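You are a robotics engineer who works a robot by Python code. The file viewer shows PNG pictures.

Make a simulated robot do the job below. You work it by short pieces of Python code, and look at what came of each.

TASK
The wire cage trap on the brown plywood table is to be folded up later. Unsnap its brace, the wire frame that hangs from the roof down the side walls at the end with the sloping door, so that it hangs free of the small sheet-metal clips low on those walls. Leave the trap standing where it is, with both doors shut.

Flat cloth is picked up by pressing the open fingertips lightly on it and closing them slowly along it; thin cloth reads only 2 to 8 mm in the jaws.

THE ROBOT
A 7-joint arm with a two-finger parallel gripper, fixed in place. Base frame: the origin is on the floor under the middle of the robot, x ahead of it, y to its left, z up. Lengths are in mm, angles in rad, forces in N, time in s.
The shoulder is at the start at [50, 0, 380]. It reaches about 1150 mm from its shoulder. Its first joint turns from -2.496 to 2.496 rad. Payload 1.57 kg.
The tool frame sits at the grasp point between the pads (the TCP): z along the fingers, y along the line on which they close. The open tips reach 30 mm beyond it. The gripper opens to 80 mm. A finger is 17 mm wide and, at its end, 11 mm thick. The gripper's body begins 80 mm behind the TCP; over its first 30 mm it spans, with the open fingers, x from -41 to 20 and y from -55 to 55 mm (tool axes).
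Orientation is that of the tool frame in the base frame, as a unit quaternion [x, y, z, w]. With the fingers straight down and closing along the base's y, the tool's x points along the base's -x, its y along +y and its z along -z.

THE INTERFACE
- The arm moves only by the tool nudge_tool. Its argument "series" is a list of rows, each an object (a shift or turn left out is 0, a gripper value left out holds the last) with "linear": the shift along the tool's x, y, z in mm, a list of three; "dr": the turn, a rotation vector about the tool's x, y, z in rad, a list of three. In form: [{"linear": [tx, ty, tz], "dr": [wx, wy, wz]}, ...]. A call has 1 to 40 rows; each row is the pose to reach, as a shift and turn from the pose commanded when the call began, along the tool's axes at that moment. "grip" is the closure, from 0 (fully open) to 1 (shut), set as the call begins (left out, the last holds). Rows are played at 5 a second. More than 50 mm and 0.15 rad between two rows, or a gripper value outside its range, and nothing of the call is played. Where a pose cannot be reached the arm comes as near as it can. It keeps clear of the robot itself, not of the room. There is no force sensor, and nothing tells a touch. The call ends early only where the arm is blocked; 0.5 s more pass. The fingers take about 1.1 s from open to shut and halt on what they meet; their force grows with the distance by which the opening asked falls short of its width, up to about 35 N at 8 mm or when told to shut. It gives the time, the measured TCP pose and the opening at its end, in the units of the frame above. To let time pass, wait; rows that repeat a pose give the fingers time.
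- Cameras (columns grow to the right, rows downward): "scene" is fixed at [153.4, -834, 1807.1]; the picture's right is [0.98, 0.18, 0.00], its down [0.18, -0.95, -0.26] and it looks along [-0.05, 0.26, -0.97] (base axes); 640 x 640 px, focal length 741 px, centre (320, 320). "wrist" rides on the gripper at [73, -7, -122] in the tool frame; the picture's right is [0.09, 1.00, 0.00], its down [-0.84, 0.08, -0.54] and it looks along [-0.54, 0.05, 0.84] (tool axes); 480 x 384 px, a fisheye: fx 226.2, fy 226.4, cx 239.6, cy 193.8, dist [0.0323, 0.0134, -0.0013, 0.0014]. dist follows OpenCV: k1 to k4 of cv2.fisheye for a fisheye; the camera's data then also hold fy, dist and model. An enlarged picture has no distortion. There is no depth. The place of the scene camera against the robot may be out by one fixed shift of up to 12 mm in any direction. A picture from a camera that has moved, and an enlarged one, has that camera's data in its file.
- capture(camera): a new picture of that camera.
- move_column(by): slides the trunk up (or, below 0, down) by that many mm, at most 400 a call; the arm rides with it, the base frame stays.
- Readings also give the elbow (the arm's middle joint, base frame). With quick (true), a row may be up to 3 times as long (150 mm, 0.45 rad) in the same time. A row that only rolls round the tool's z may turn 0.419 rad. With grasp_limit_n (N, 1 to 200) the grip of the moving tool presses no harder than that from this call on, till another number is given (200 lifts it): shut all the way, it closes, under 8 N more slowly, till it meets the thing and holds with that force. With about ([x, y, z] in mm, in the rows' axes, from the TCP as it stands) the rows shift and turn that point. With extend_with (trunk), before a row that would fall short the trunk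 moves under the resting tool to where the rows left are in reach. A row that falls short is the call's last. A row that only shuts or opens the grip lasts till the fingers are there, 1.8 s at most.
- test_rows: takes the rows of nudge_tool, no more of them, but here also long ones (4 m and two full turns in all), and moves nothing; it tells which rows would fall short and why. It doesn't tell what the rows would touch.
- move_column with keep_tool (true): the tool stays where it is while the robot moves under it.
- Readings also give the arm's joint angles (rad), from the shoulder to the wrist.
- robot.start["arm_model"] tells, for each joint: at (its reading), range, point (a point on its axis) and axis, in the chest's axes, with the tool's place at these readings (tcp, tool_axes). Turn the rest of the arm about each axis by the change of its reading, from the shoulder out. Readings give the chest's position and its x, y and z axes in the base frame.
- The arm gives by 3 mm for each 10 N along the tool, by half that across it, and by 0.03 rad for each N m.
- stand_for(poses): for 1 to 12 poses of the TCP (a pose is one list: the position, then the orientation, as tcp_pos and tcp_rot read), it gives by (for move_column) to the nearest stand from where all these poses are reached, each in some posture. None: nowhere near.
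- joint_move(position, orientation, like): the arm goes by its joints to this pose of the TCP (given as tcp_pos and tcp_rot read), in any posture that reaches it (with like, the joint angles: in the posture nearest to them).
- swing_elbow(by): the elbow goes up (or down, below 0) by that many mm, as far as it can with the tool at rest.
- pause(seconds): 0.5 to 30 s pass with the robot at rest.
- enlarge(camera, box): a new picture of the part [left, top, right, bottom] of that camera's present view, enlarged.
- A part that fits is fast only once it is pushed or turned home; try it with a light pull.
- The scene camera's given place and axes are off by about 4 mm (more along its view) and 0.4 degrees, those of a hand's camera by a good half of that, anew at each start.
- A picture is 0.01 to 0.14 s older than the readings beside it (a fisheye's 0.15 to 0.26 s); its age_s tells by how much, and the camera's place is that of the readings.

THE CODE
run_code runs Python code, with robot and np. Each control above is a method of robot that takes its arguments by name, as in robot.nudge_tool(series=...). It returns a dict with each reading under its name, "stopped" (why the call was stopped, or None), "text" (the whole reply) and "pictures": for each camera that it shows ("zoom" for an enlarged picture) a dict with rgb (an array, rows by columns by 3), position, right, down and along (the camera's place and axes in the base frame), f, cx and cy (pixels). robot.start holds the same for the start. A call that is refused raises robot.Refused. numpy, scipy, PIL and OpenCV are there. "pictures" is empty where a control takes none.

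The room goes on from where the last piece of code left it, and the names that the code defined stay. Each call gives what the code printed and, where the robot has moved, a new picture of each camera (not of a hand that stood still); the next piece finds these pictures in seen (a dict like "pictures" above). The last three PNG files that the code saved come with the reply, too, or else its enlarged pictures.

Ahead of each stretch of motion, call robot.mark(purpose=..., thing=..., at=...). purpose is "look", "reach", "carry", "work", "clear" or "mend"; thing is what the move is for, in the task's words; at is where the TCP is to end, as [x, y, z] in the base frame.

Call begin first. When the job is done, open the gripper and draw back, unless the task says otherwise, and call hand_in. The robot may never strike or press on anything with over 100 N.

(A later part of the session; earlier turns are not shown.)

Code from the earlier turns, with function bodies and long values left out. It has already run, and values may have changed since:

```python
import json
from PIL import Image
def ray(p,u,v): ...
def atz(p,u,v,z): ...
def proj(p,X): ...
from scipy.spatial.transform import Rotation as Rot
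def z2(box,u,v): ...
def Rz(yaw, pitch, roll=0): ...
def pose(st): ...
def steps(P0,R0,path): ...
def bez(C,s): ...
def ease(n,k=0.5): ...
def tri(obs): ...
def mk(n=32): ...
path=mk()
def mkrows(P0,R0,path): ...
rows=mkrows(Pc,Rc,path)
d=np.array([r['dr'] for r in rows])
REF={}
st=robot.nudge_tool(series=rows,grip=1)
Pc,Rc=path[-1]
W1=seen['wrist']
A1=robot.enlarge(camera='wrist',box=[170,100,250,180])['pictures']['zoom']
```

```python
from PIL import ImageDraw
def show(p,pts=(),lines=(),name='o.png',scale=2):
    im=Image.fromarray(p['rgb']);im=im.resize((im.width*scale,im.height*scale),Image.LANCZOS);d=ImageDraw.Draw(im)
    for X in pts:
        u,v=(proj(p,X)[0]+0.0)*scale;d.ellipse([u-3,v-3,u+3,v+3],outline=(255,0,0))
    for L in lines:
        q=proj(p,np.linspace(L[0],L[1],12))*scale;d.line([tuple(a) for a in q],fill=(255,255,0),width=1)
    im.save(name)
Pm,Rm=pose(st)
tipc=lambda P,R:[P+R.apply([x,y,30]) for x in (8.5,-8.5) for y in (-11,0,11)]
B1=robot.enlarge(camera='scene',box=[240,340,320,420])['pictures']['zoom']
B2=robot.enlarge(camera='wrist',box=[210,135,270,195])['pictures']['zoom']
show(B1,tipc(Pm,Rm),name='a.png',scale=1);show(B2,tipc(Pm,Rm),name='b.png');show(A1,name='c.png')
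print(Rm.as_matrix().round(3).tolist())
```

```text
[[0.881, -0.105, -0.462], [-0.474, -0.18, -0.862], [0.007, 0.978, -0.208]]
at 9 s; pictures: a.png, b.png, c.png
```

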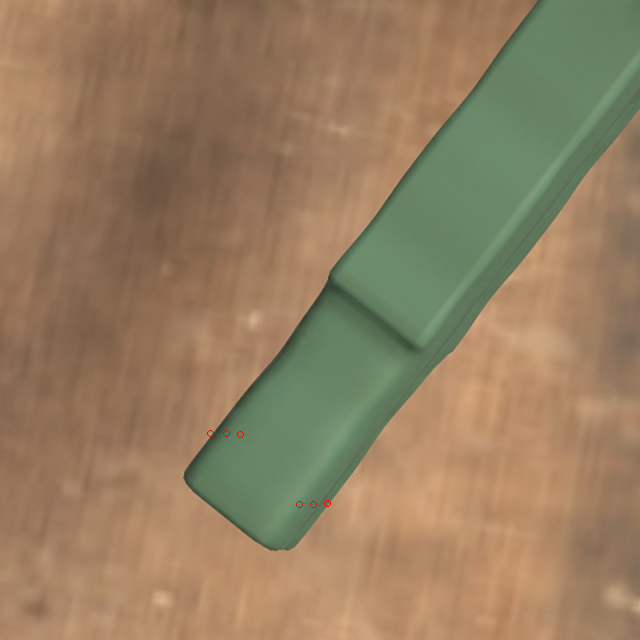

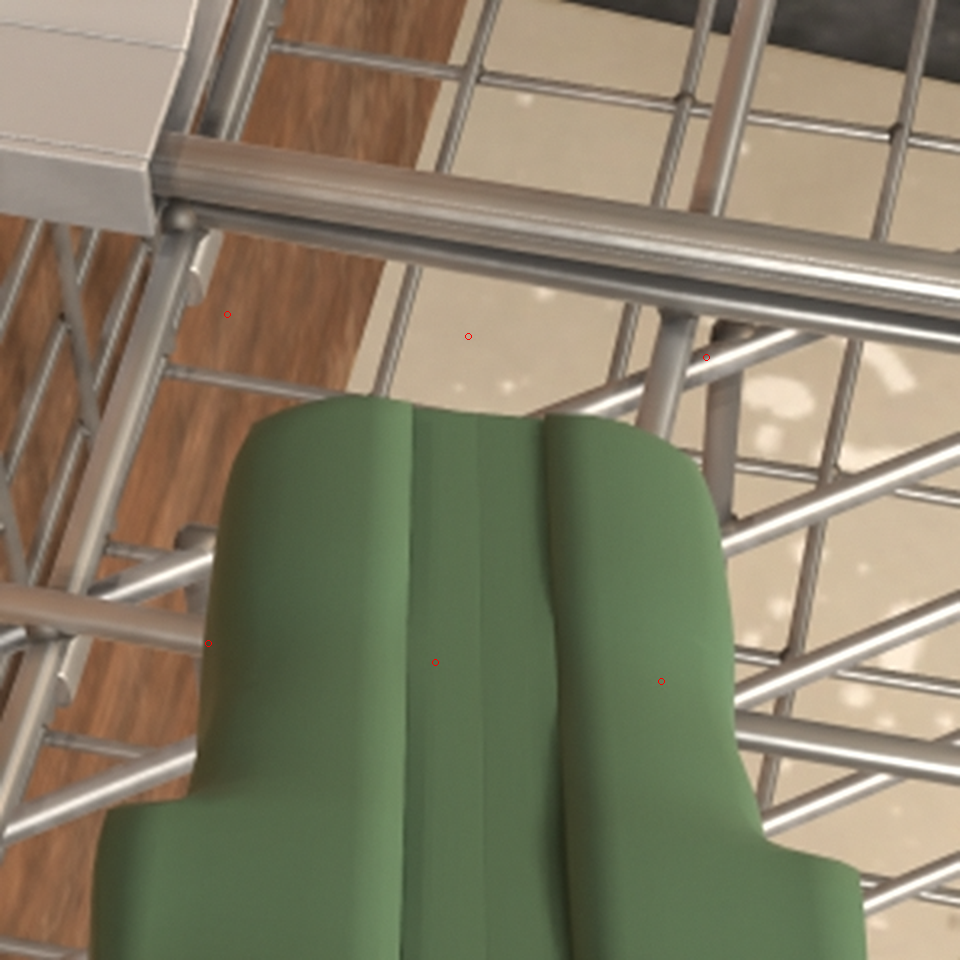

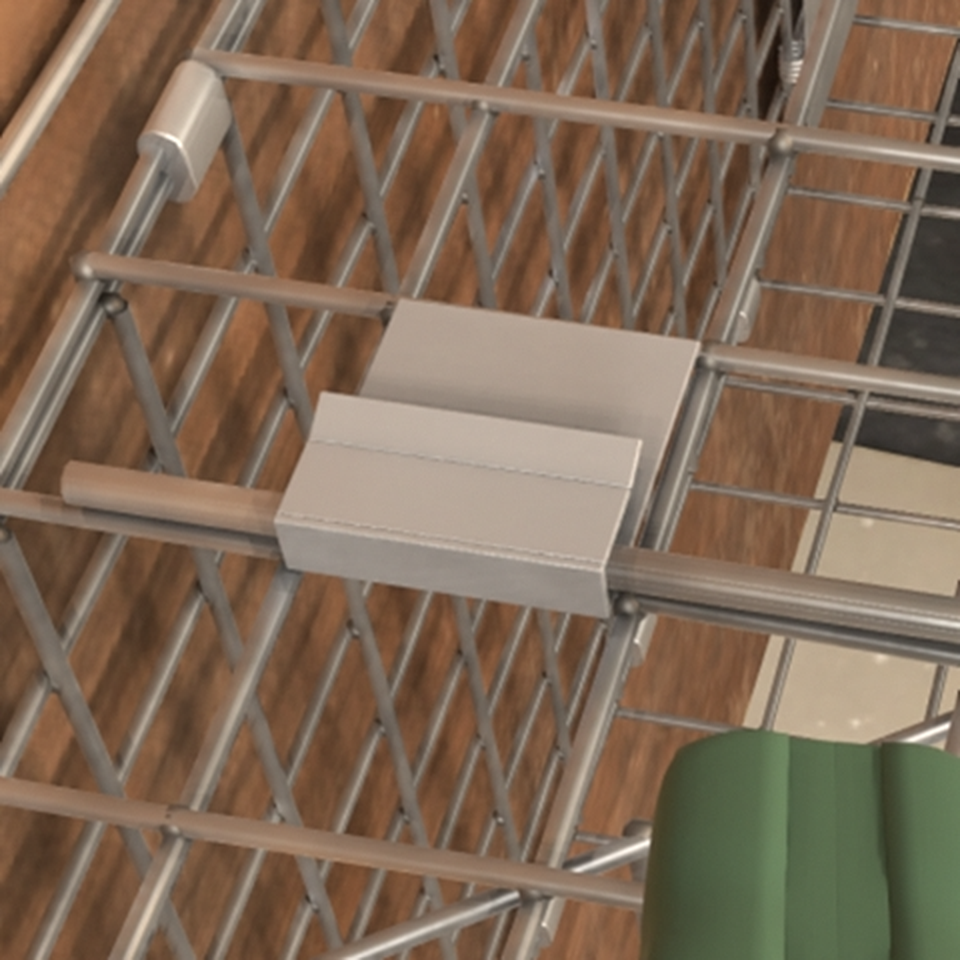

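```python
import os
print(sorted(os.listdir('.'))[:10])
im=Image.open('041_zoom.png');print(im.info)
print(Image.open('042_zoom.png').info)
for n in ('041','042'):
    Image.open(n+'_zoom.png').resize((960,960),Image.LANCZOS).save('f'+n+'.png')
```

```text
['.link', '.mark', '.new', '.shown', 'a.png', 'b.png', 'c.png', 'now.json', 'pics', 'printed.txt']
Traceback (most recent call last):
  File "code14", line 4, in <module>
    im=Image.open('041_zoom.png');print(im.info)
FileNotFoundError: [Errno 2] No such file or directory: '041_zoom.png'
at 9 s; pictures: none, as the robot has not moved
```

```python
fs=sorted(os.listdir('pics'));print(fs)
for n in ('041','042'):
    im=Image.open('pics/'+n+'_zoom.png');print(im.info)
    im.resize((960,960),Image.LANCZOS).save('f'+n+'.png')
```

```text
['000_scene.json', '000_scene.png', '000_wrist.json', '000_wrist.png', '001_scene.json', '001_scene.png', '001_wrist.json', '001_wrist.png', '002_zoom.json', '002_zoom.png', '003_zoom.json', '003_zoom.png', '004_zoom.json', '004_zoom.png', '005_zoom.json', '005_zoom.png', '006_zoom.json', '006_zoom.png', '007_zoom.json', '007_zoom.png', '008_zoom.json', '008_zoom.png', '009_zoom.json', '009_zoom.png', '040_scene.json', '040_scene.png', '040_wrist.json', '040_wrist.png', '041_zoom.json', '041_zoom.png', '042_zoom.json', '042_zoom.png', '043_zoom.json', '043_zoom.png', '046_scene.json', '046_scene.png', '046_wrist.json', '046_wrist.png', '047_zoom.json', '047_zoom.png', '048_zoom.json', '048_zoom.png', '059_scene.json', '059_scene.png', '059_wrist.json', '059_wrist.png', '061_scene.json', '061_scene.png', '061_wrist.json', '061_wrist.png', '062_zoom.json', '062_zoom.png', '063_zoom.json', '063_zoom.png', '064_zoom.json', '064_zoom.png', '066_scene.json', '066_scene.png', '066_wrist.json',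 '066_wrist.png', '067_zoom.json', '067_zoom.png', '068_zoom.json', '068_zoom.png', '069_zoom.json', '069_zoom.png', '070_zoom.json', '070_zoom.png', '071_zoom.json', '071_zoom.png']
{}
{}
at 9 s; pictures: f041.png, f042.png
```

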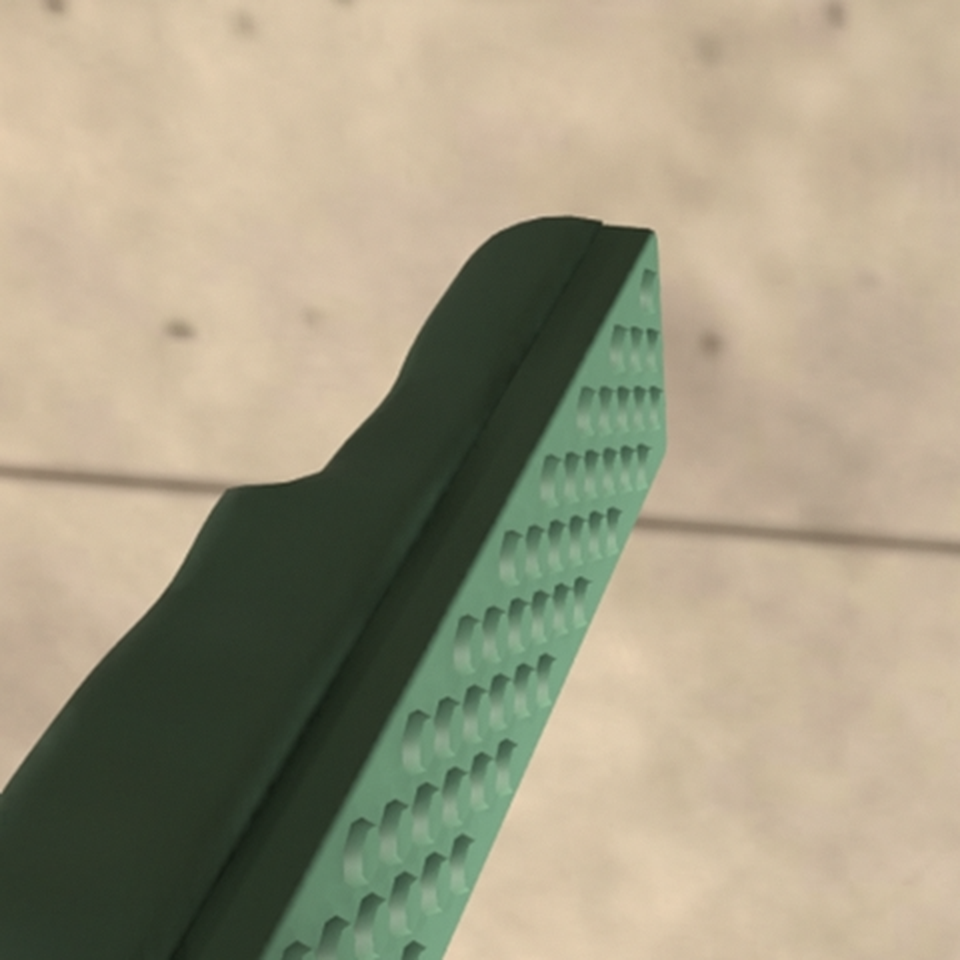

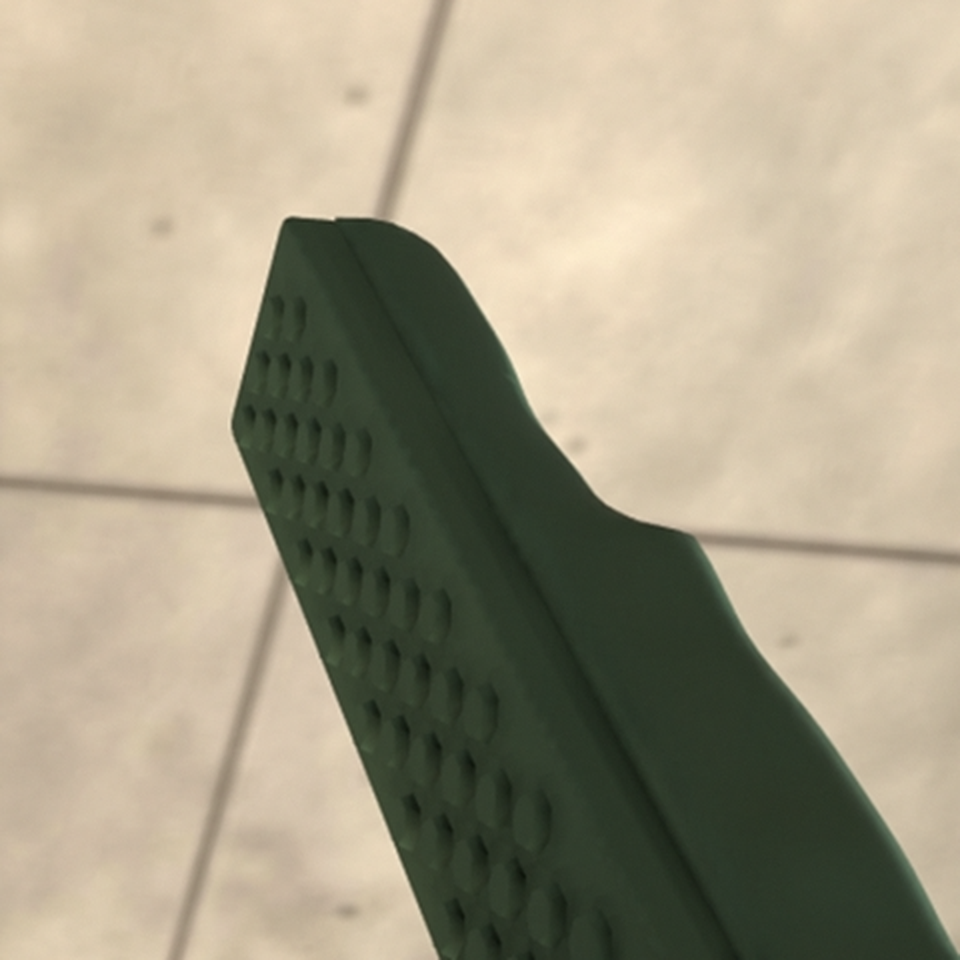

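```python
def load(n):
    d=json.load(open('pics/'+n+'.json'));d=dict(d);d['rgb']=np.array(Image.open('pics/'+n+'.png').convert('RGB'));return d
F1=load('041_zoom');F2=load('042_zoom');print({k:v for k,v in F1.items() if k!='rgb'})
P0=np.array(robot.start['tcp_pos']);R0=Rot.from_quat(robot.start['tcp_rot'])
np.set_printoptions(precision=2,suppress=True)
def tray(p,u,v,P,R):
    o,d=ray(p,u,v);return R.inv().apply(o-P),R.inv().apply(d)
obs=[(F1,656,230,-40.1),(F1,667,450,-40.1),(F2,286,216,40.1),(F2,231,428,40.1),(F1,262,960,-40.1),(F1,443,960,-40.1),(F2,438,960,40.1)]
for p,u,v,y in obs:
    o,d=tray(p,u/2,v/2,P0,R0);print(o,o+d*(y-o[1])/d[1])
# clip corners: wrist (c.png, x2) and scene (005 zoom)
Z5=load('005_zoom');Z4=load('004_zoom')
pairs={'tongue top +y':((604,567),(338,226)),'tongue bottom +y':((275,519),(400,254)),'lip top':((642,440),(313,432)),'lip bottom':((322,392),(378,452)),'return top wall':((608,616),(258,208))}
for k,(a,b_) in pairs.items(): print(k,tri([(A1,a[0]/2,a[1]/2),(Z5,*b_)]))
print('plate top -y',tri([(A1,699/2,341/2),(Z4,291,541)]))
```

```text
{'position': [388.5, -265.7, 859.8], 'right': [-0.094, 0.9955, 0.0023], 'down': [0.8376, 0.0778, 0.5406], 'along': [0.538, 0.0527, -0.8413], 'f': 1201.9, 'cx': 638.3, 'cy': 321.0, 'age_s': 0.169}
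[  73.48   -8.41 -123.15] [ 12.83 -40.1   11.77]
[  73.48   -8.41 -123.15] [ -2.09 -40.1   11.58]
[  73.48   -8.41 -123.15] [ 5.7  40.1  27.02]
[  73.48   -8.41 -123.15] [-11.42  40.1   27.44]
[  73.48   -8.41 -123.15] [ 12.85 -40.1  -55.41]
[  73.48   -8.41 -123.15] [ -2.35 -40.1  -37.6 ]
[  73.48   -8.41 -123.15] [-11.23  40.1  -28.24]
tongue top +y (array([   3.7 , -786.05,  883.03]), [3.4, 3.4])
tongue bottom +y (array([   3.54, -785.56,  844.82]), [3.5, 3.5])
lip top (array([   5.33, -803.64,  882.76]), [3.3, 3.3])
lip bottom (array([   5.46, -803.22,  844.76]), [3.3, 3.3])
return top wall (array([  -3.57, -785.59,  882.85]), [3.6, 3.6])
plate top -y (array([  -3.4 , -828.7 ,  882.32]), [3.1, 3.1])
at 9 s; pictures: none, as the robot has not moved
```

```python
B3=robot.enlarge(camera='scene',box=[250,250,420,420])['pictures']['zoom']
T_=lambda v:Pm+Rm.apply(v)
cam=T_([73,-7,-122])
show(B3,tipc(Pm,Rm)+[cam,T_([0,0,0])],lines=[(T_([20,55,-80]),T_([-41,55,-80])),(T_([20,55,-80]),T_([20,-55,-80])),(T_([20,55,-80]),T_([20,55,-110])),(T_([0,0,30]),T_([0,0,-200]))],name='a.png',scale=2)
show(W1,tipc(Pm,Rm),lines=[(T_([20,55,-80]),T_([20,-55,-80])),(T_([20,55,-80]),T_([20,55,-110])),(T_([20,-55,-80]),T_([20,-55,-110])),(T_([8.5,0,30]),T_([8.5,0,-80]))],name='b.png',scale=2)
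```

```text
at 9 s; pictures: a.png, b.png
```

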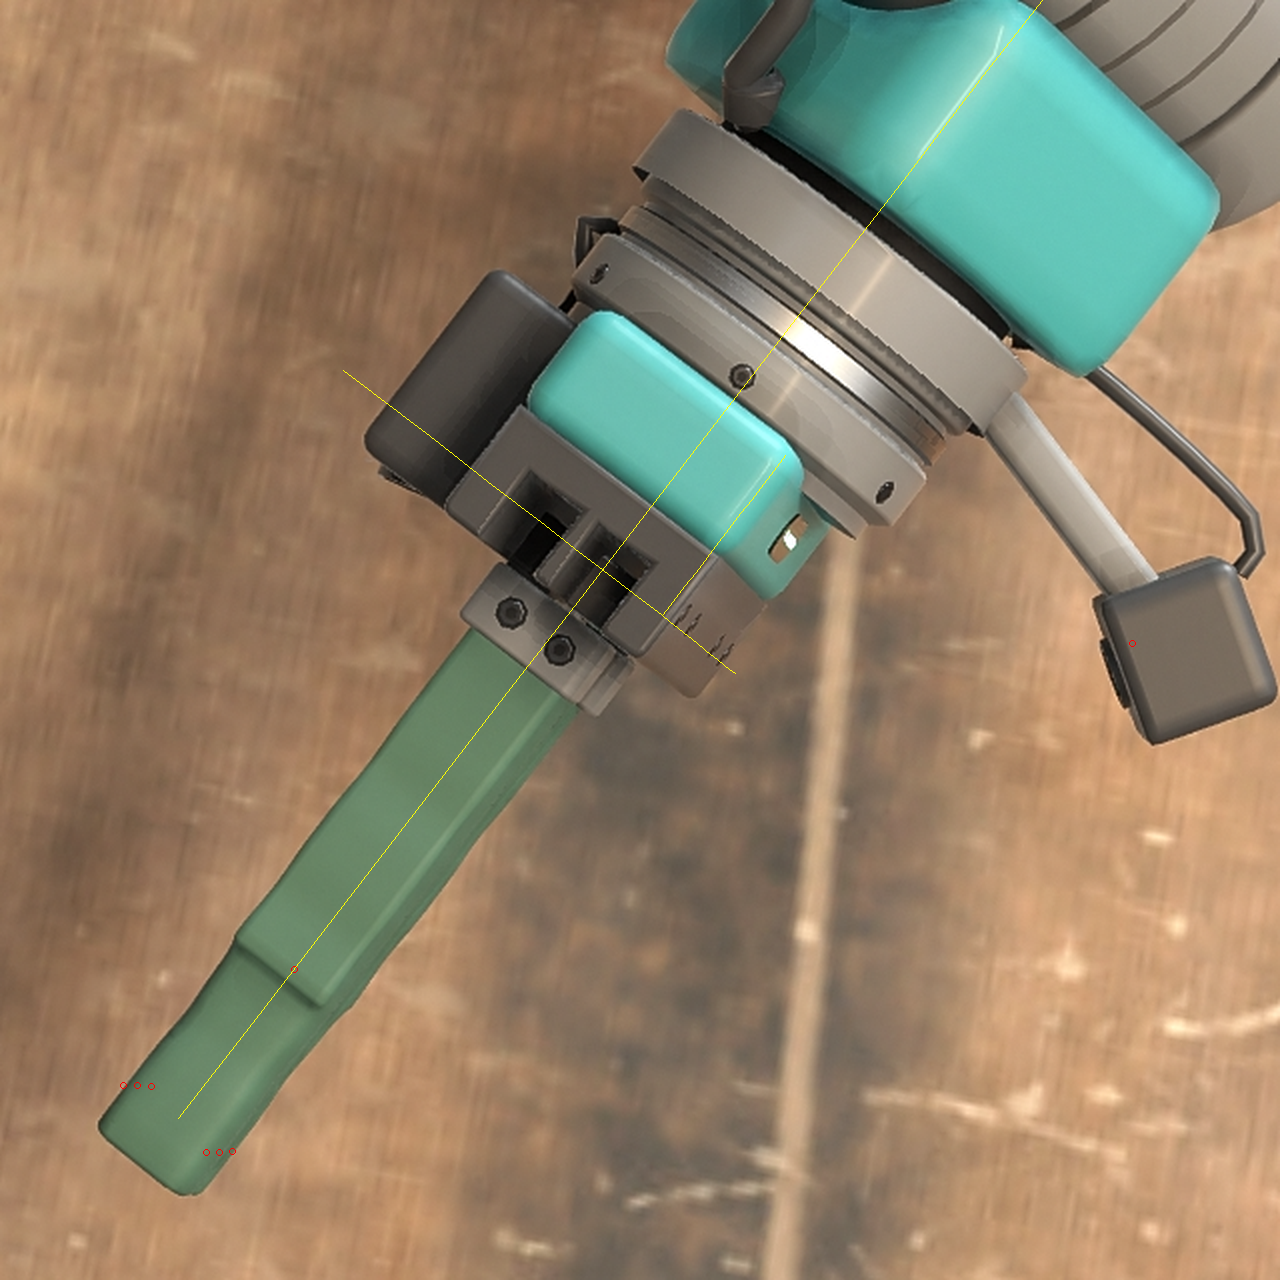

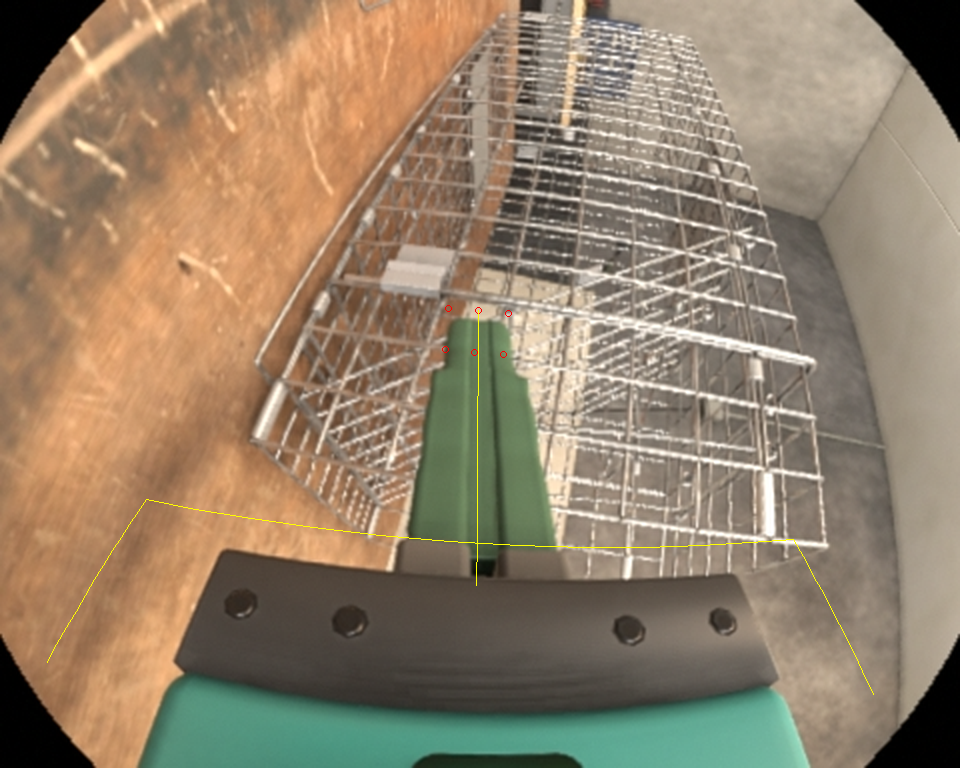

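```python
# scene camera shift from the fingertip (pad corners at the tip)
c_out=T_([8.5,0,30]); 
print(atz(B1,289,548,c_out[2])-c_out, atz(B1,185,478,T_([-8.5,6,30])[2])-T_([-8.5,6,30]))
dS=np.array([3.2,7.1,0])
def sh(p): q=dict(p);q['position']=np.array(p['position'])+dS;return q
for k,(a,b_) in pairs.items(): print(k,tri([(A1,a[0]/2,a[1]/2),(sh(Z5),*b_)]))
zc=882
for k,q in dict(plate=(258,208),tongue=(338,226),tongue_end=(305,362),lip=(313,432),plate_far=(165,640)).items(): print(k,atz(sh(Z5),*q,zc))
lx,ly=2.2,-782.5
def vline(x,y,z0=810,z1=1110): return (np.array([x,y,z0]),np.array([x,y,z1]))
def ring(x,y,z,r): return [np.array([x+r*np.cos(a),y+r*np.sin(a),z]) for a in np.linspace(0,6.28,12)]
show(sh(Z5),ring(lx,ly,zc,2.8),[vline(lx,ly)],name='a.png',scale=2)
show(sh(Z4),ring(lx,ly,zc,2.8),[vline(lx,ly),vline(lx-4.6,ly-38.6),vline(lx-4.6,ly+38.6)],name='b.png',scale=2)
```

```text
[-2.29 -7.12  0.  ] [-3.42 -7.45  0.  ]
tongue top +y (array([   8.29, -780.17,  885.18]), [1.9, 1.9])
tongue bottom +y (array([   8.26, -779.67,  848.04]), [2.0, 2.0])
lip top (array([   9.84, -797.55,  884.84]), [2.0, 2.0])
lip bottom (array([  10.09, -797.11,  847.89]), [2.0, 2.0])
return top wall (array([   1.06, -779.79,  884.97]), [2.1, 2.1])
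plate [   1.95 -781.18  882.  ]
tongue [   9.1  -781.42  882.  ]
tongue_end [   8.85 -793.21  882.  ]
lip [  10.83 -798.86  882.  ]
plate_far [   2.23 -818.2   882.  ]
at 9 s; pictures: a.png, b.png
```

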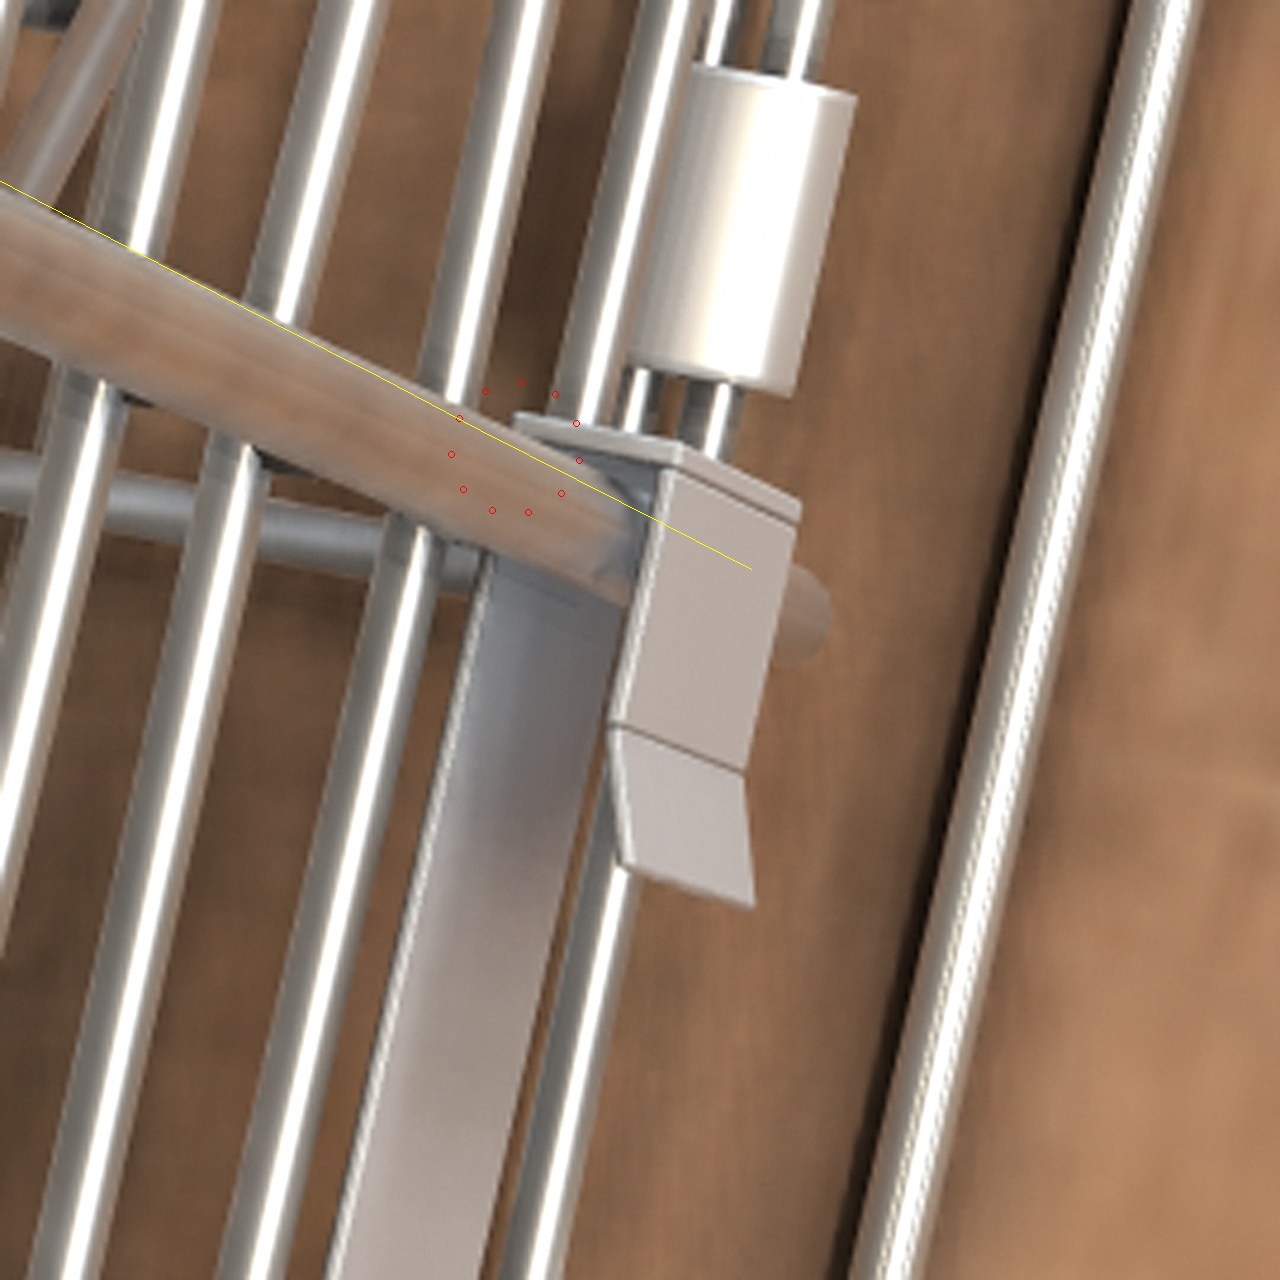

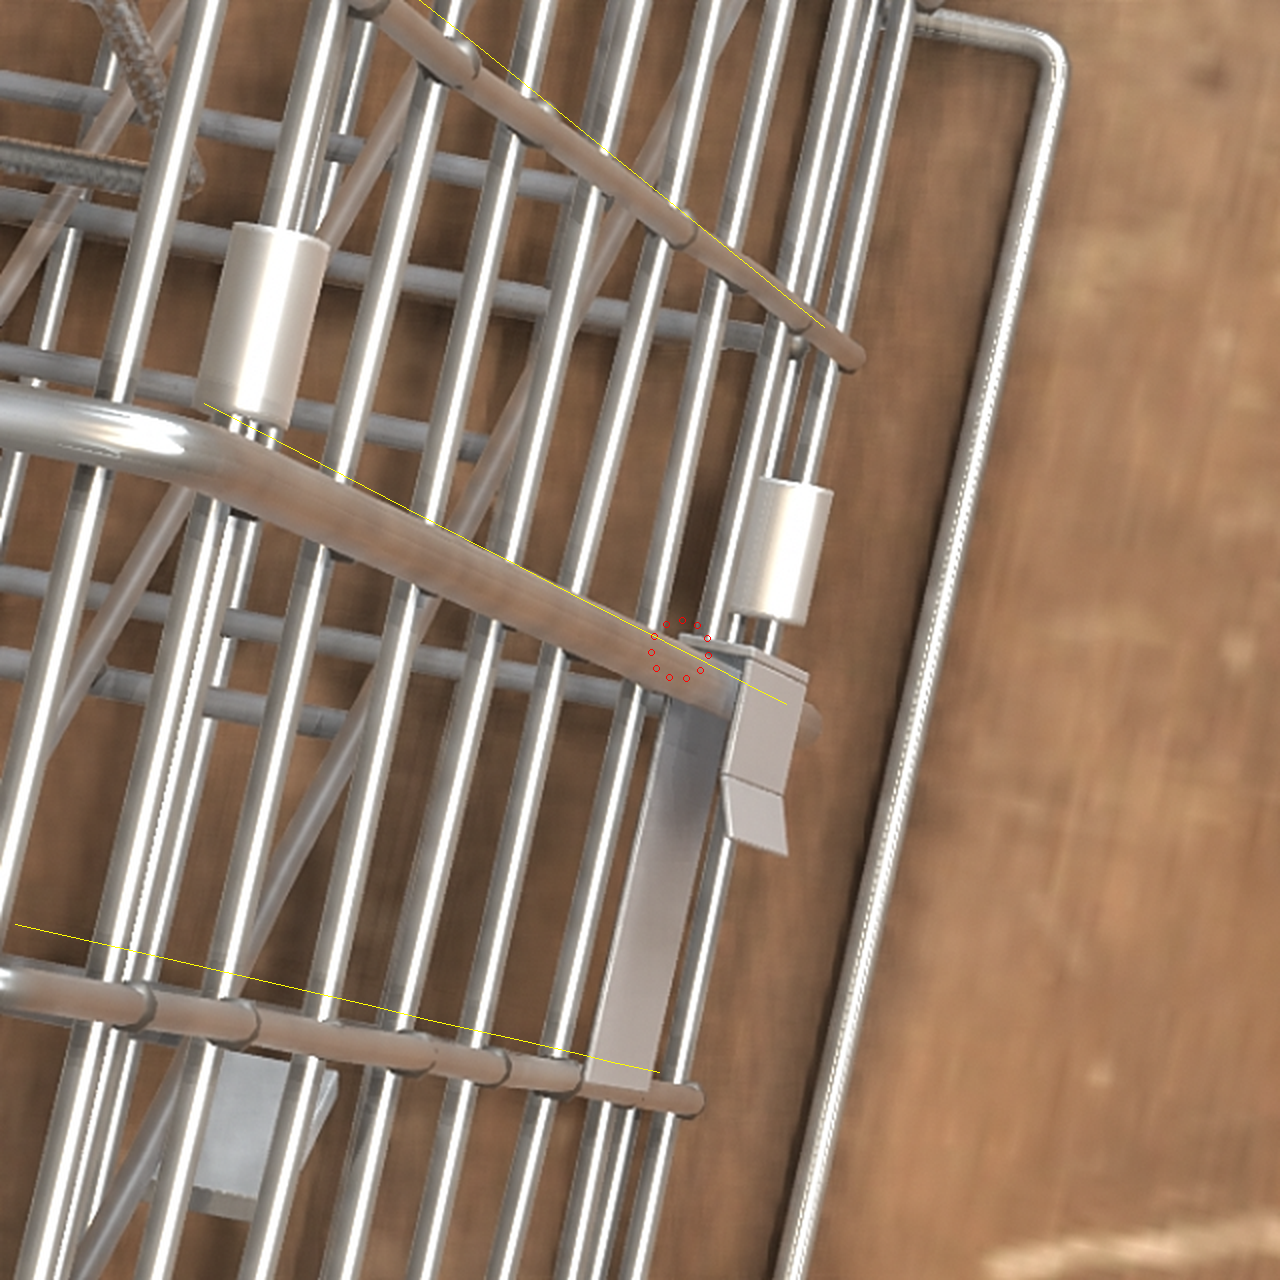

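```python
CORN=np.array([-8.3,0,30.])
Pm,Rm=pose(st)
Rt=Rz(244,3,270)
Pt=np.array([9.,-769,904])-Rt.apply(CORN)
from scipy.spatial.transform import Slerp
sl=Slerp([0,1],Rot.concatenate([Rm,Rt]))
path=[(bez([Pm,Pt+np.array([22,30,3]),Pt],s),sl(s)) for s in ease(9,0.8)]
rows=mkrows(Pm,Rm,path)
print(Pt,steps(Pm,Rm,path),robot.test_rows(series=rows)['text'])
robot.mark(purpose='reach',thing='brace of the cage trap',at=[float(v) for v in Pt])
st=robot.nudge_tool(series=rows)
print(st['text'])
Pm,Rm=pose(st);print('corner',Pm+Rm.apply(CORN),(Rt.inv()*Rm).as_rotvec()*1000)
C1=robot.enlarge(camera='scene',box=[180,425,250,495])['pictures']['zoom']
C2=robot.enlarge(camera='wrist',box=[175,110,295,230])['pictures']['zoom']
show(sh(C1),tipc(Pm,Rm)+ring(5.4,-785.3,904,2.65),name='a.png',scale=2);show(C2,tipc(Pm,Rm),[vline(5.2,-785.3)],name='b.png')
```

```text
[  29.59 -745.71  905.57] (np.float64(15.1271318940853), 0.026084656138434303) every row is in reach
time_s: 11.5
tcp_pos: [27.8, -742.6, 905.7]
tcp_rot: [0.71, -0.16, -0.155, 0.668]
width: 0.2
joint angles: [2.206, 0.038, -0.607, 0.269, 0.037, 0.099, 2.733]
elbow: [193.3, -279.7, 911.0]
joints allow a turn about the tool's z of: [0.349, -6.283]
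trunk travel left (down, up): [-200.0, 10.0]
chest position: [-0.9, -1.6, 562.8]
chest axes: [[1.0, 0.0, 0.0], [0.0, 1.0, 0.0014], [0.0, -0.0014, 1.0]]
corner [   7.31 -765.97  903.97] [ 7.12  4.15 -6.58]
at 11 s; pictures: scene, wrist, a.png, b.png
```

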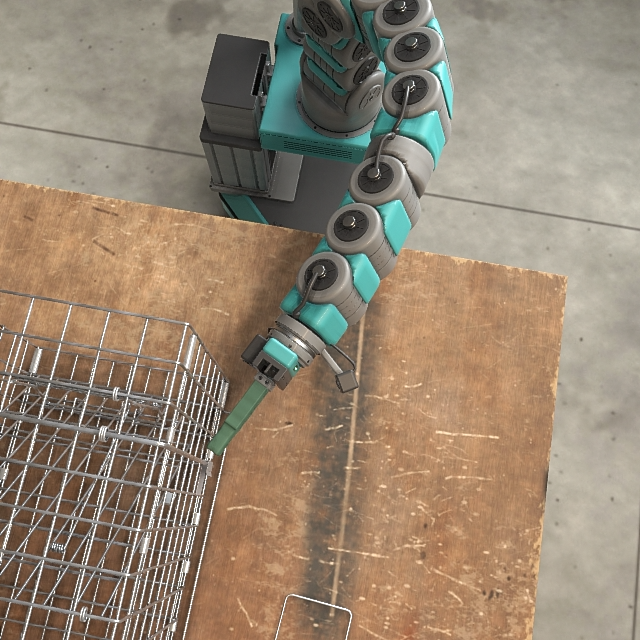

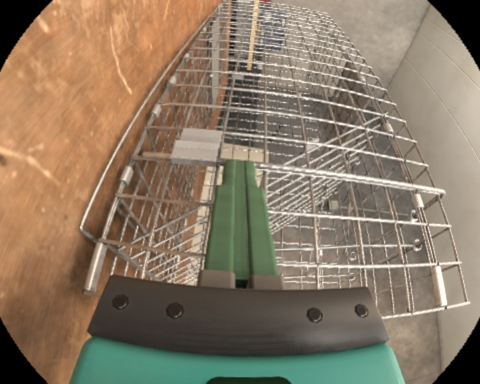

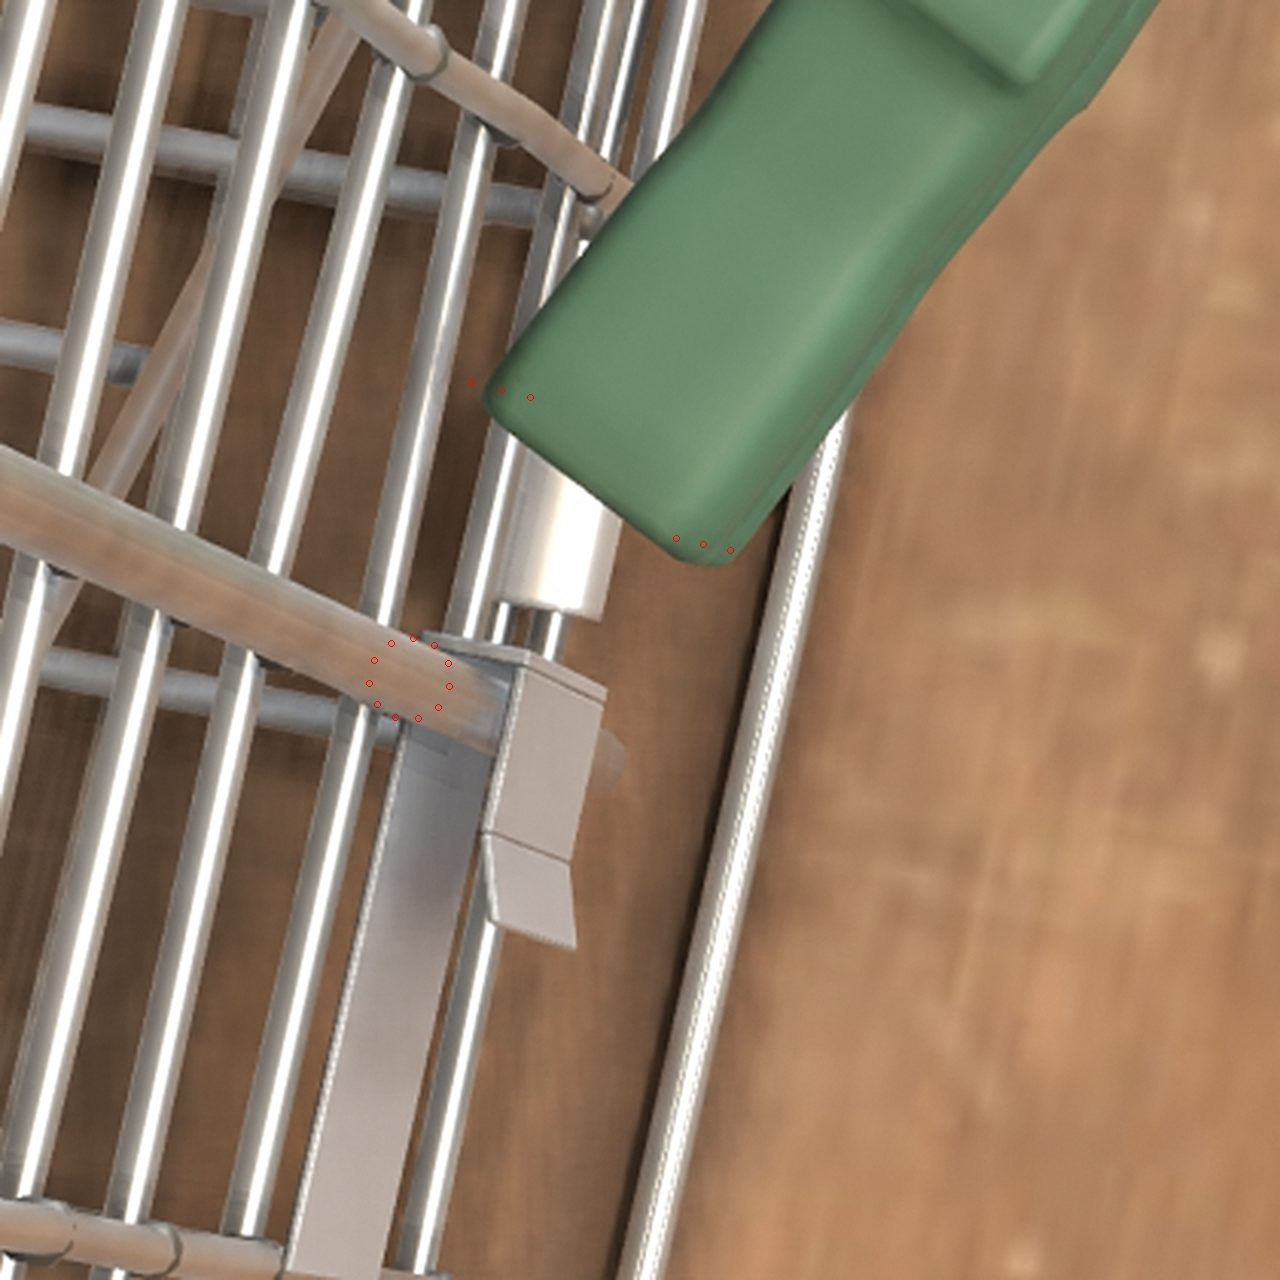

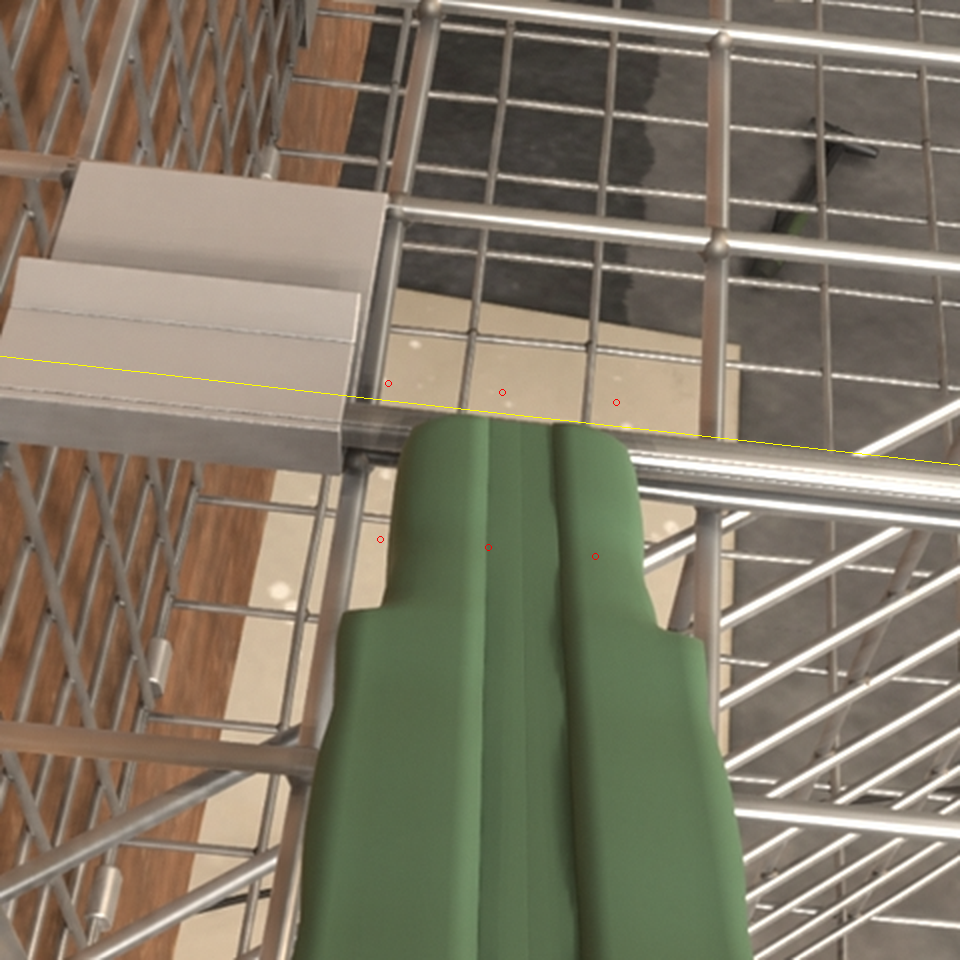

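```python
def shift(d,n,k=0.6,**kw):
    global st,Pm,Rm
    d=np.array(d,float)
    rows=[dict(linear=[float(v) for v in Rm.inv().apply(d*s)]) for s in ease(n,k)]
    t=robot.test_rows(series=rows)['text']
    if 'every row' not in t: print(t);return
    st=robot.nudge_tool(series=rows,**kw);Pm,Rm=pose(st)
    print(st['text'],st['stopped']);print('corner',Pm+Rm.apply(CORN))
def look():
    global C1,C2
    C1=robot.enlarge(camera='scene',box=[175,435,245,505])['pictures']['zoom']
    C2=robot.enlarge(camera='wrist',box=[175,110,295,230])['pictures']['zoom']
    show(sh(C1),tipc(Pm,Rm)+ring(5.15,-785.3,904,2.65),name='a.png',scale=2);show(C2,name='b.png')
print(robot.test_rows(series=[dict(linear=[float(v) for v in Rm.inv().apply([-3.7,-y,0])]) for y in (14,25,35,45,55)])['text'])
robot.mark(purpose='reach',thing='brace of the cage trap',at=[float(v) for v in Pm+[-3.6,-13.5,0]])
shift([-3.6,-13.5,0],4)
look()
```

```text
every row is in reach
time_s: 12.8
tcp_pos: [26.4, -757.1, 906.8]
tcp_rot: [0.709, -0.159, -0.155, 0.67]
width: 0.2
joint angles: [2.201, 0.065, -0.581, 0.255, -0.15, 0.11, 2.843]
elbow: [180.8, -293.0, 918.5]
joints allow a turn about the tool's z of: [0.175, -6.283]
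trunk travel left (down, up): [-200.0, 10.0]
chest position: [-0.9, -1.6, 562.7]
chest axes: [[1.0, -0.0002, -0.0001], [0.0002, 1.0, 0.0015], [0.0001, -0.0015, 1.0]] None
corner [   5.94 -780.51  905.21]
at 13 s; pictures: scene, wrist, a.png, b.png
```

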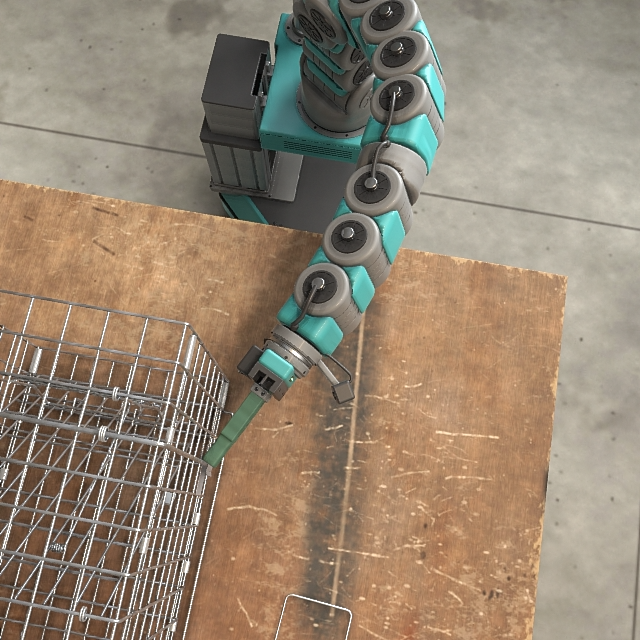

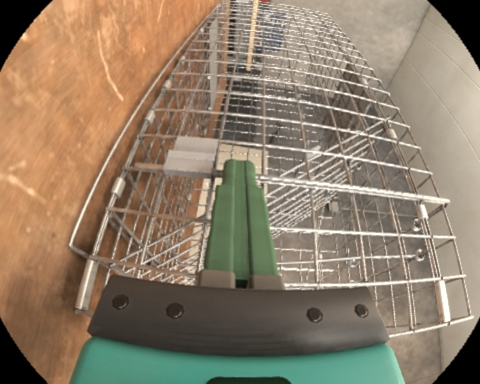

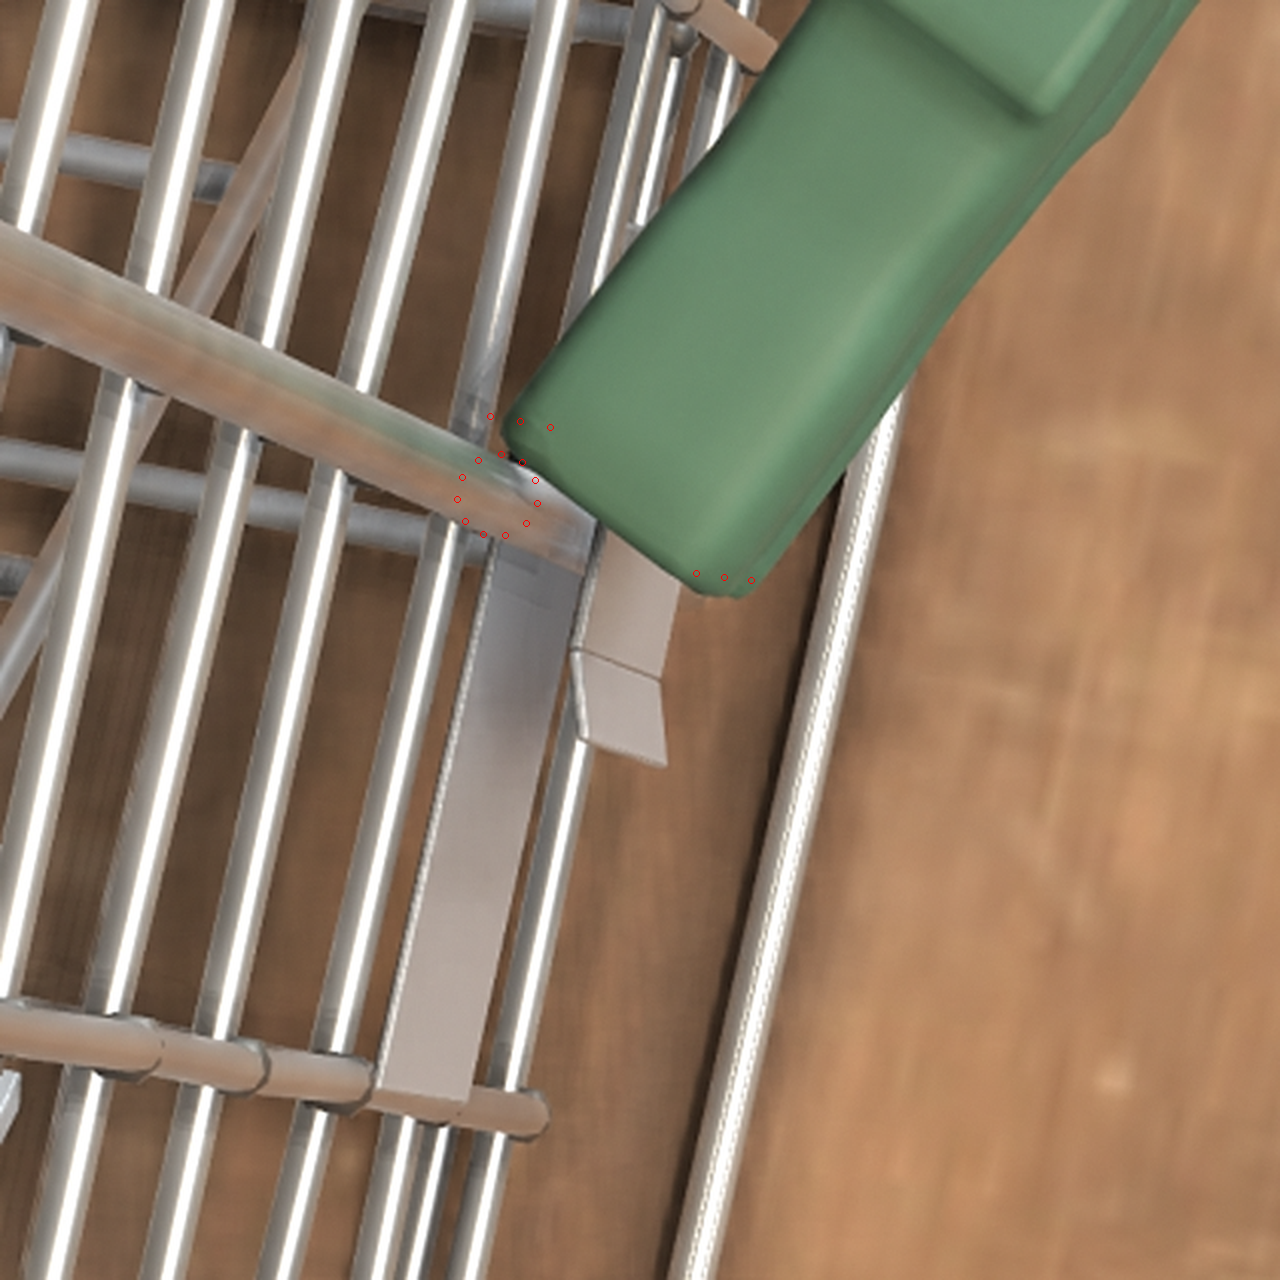

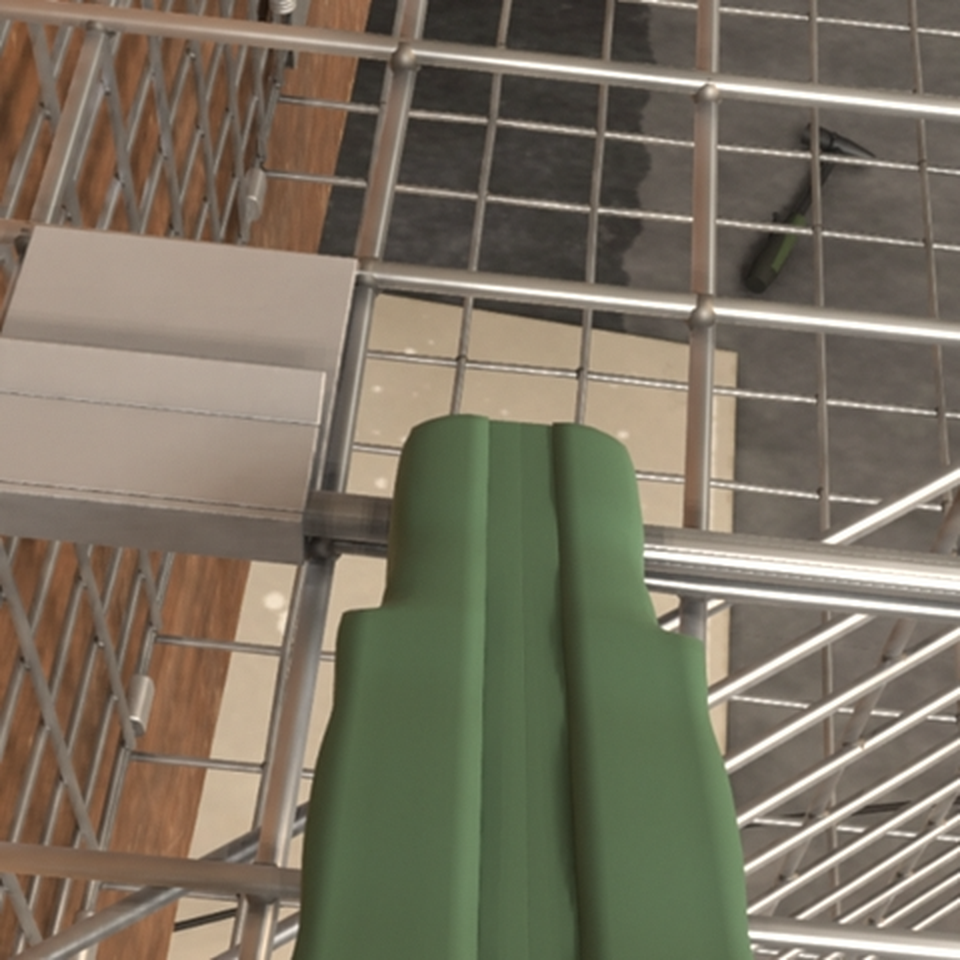

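```python
robot.mark(purpose='reach',thing='brace of the cage trap',at=[float(v) for v in Pm+[-2.4,-0.3,0]])
shift([-2.4,-0.3,0],2)
look()
```

```text
time_s: 13.5
tcp_pos: [26.4, -757.5, 908.3]
tcp_rot: [0.71, -0.16, -0.154, 0.668]
width: 0.2
joint angles: [2.201, 0.065, -0.579, 0.255, -0.15, 0.11, 2.836]
elbow: [176.7, -290.1, 917.8]
joints allow a turn about the tool's z of: [0.349, -6.283]
trunk travel left (down, up): [-200.0, 10.0]
chest position: [-0.6, -1.5, 562.7]
chest axes: [[1.0, 0.0004, -0.0005], [-0.0004, 1.0, 0.0013], [0.0005, -0.0013, 1.0]] None
corner [   5.94 -780.89  906.55]
at 13 s; pictures: scene, wrist, a.png, b.png
```

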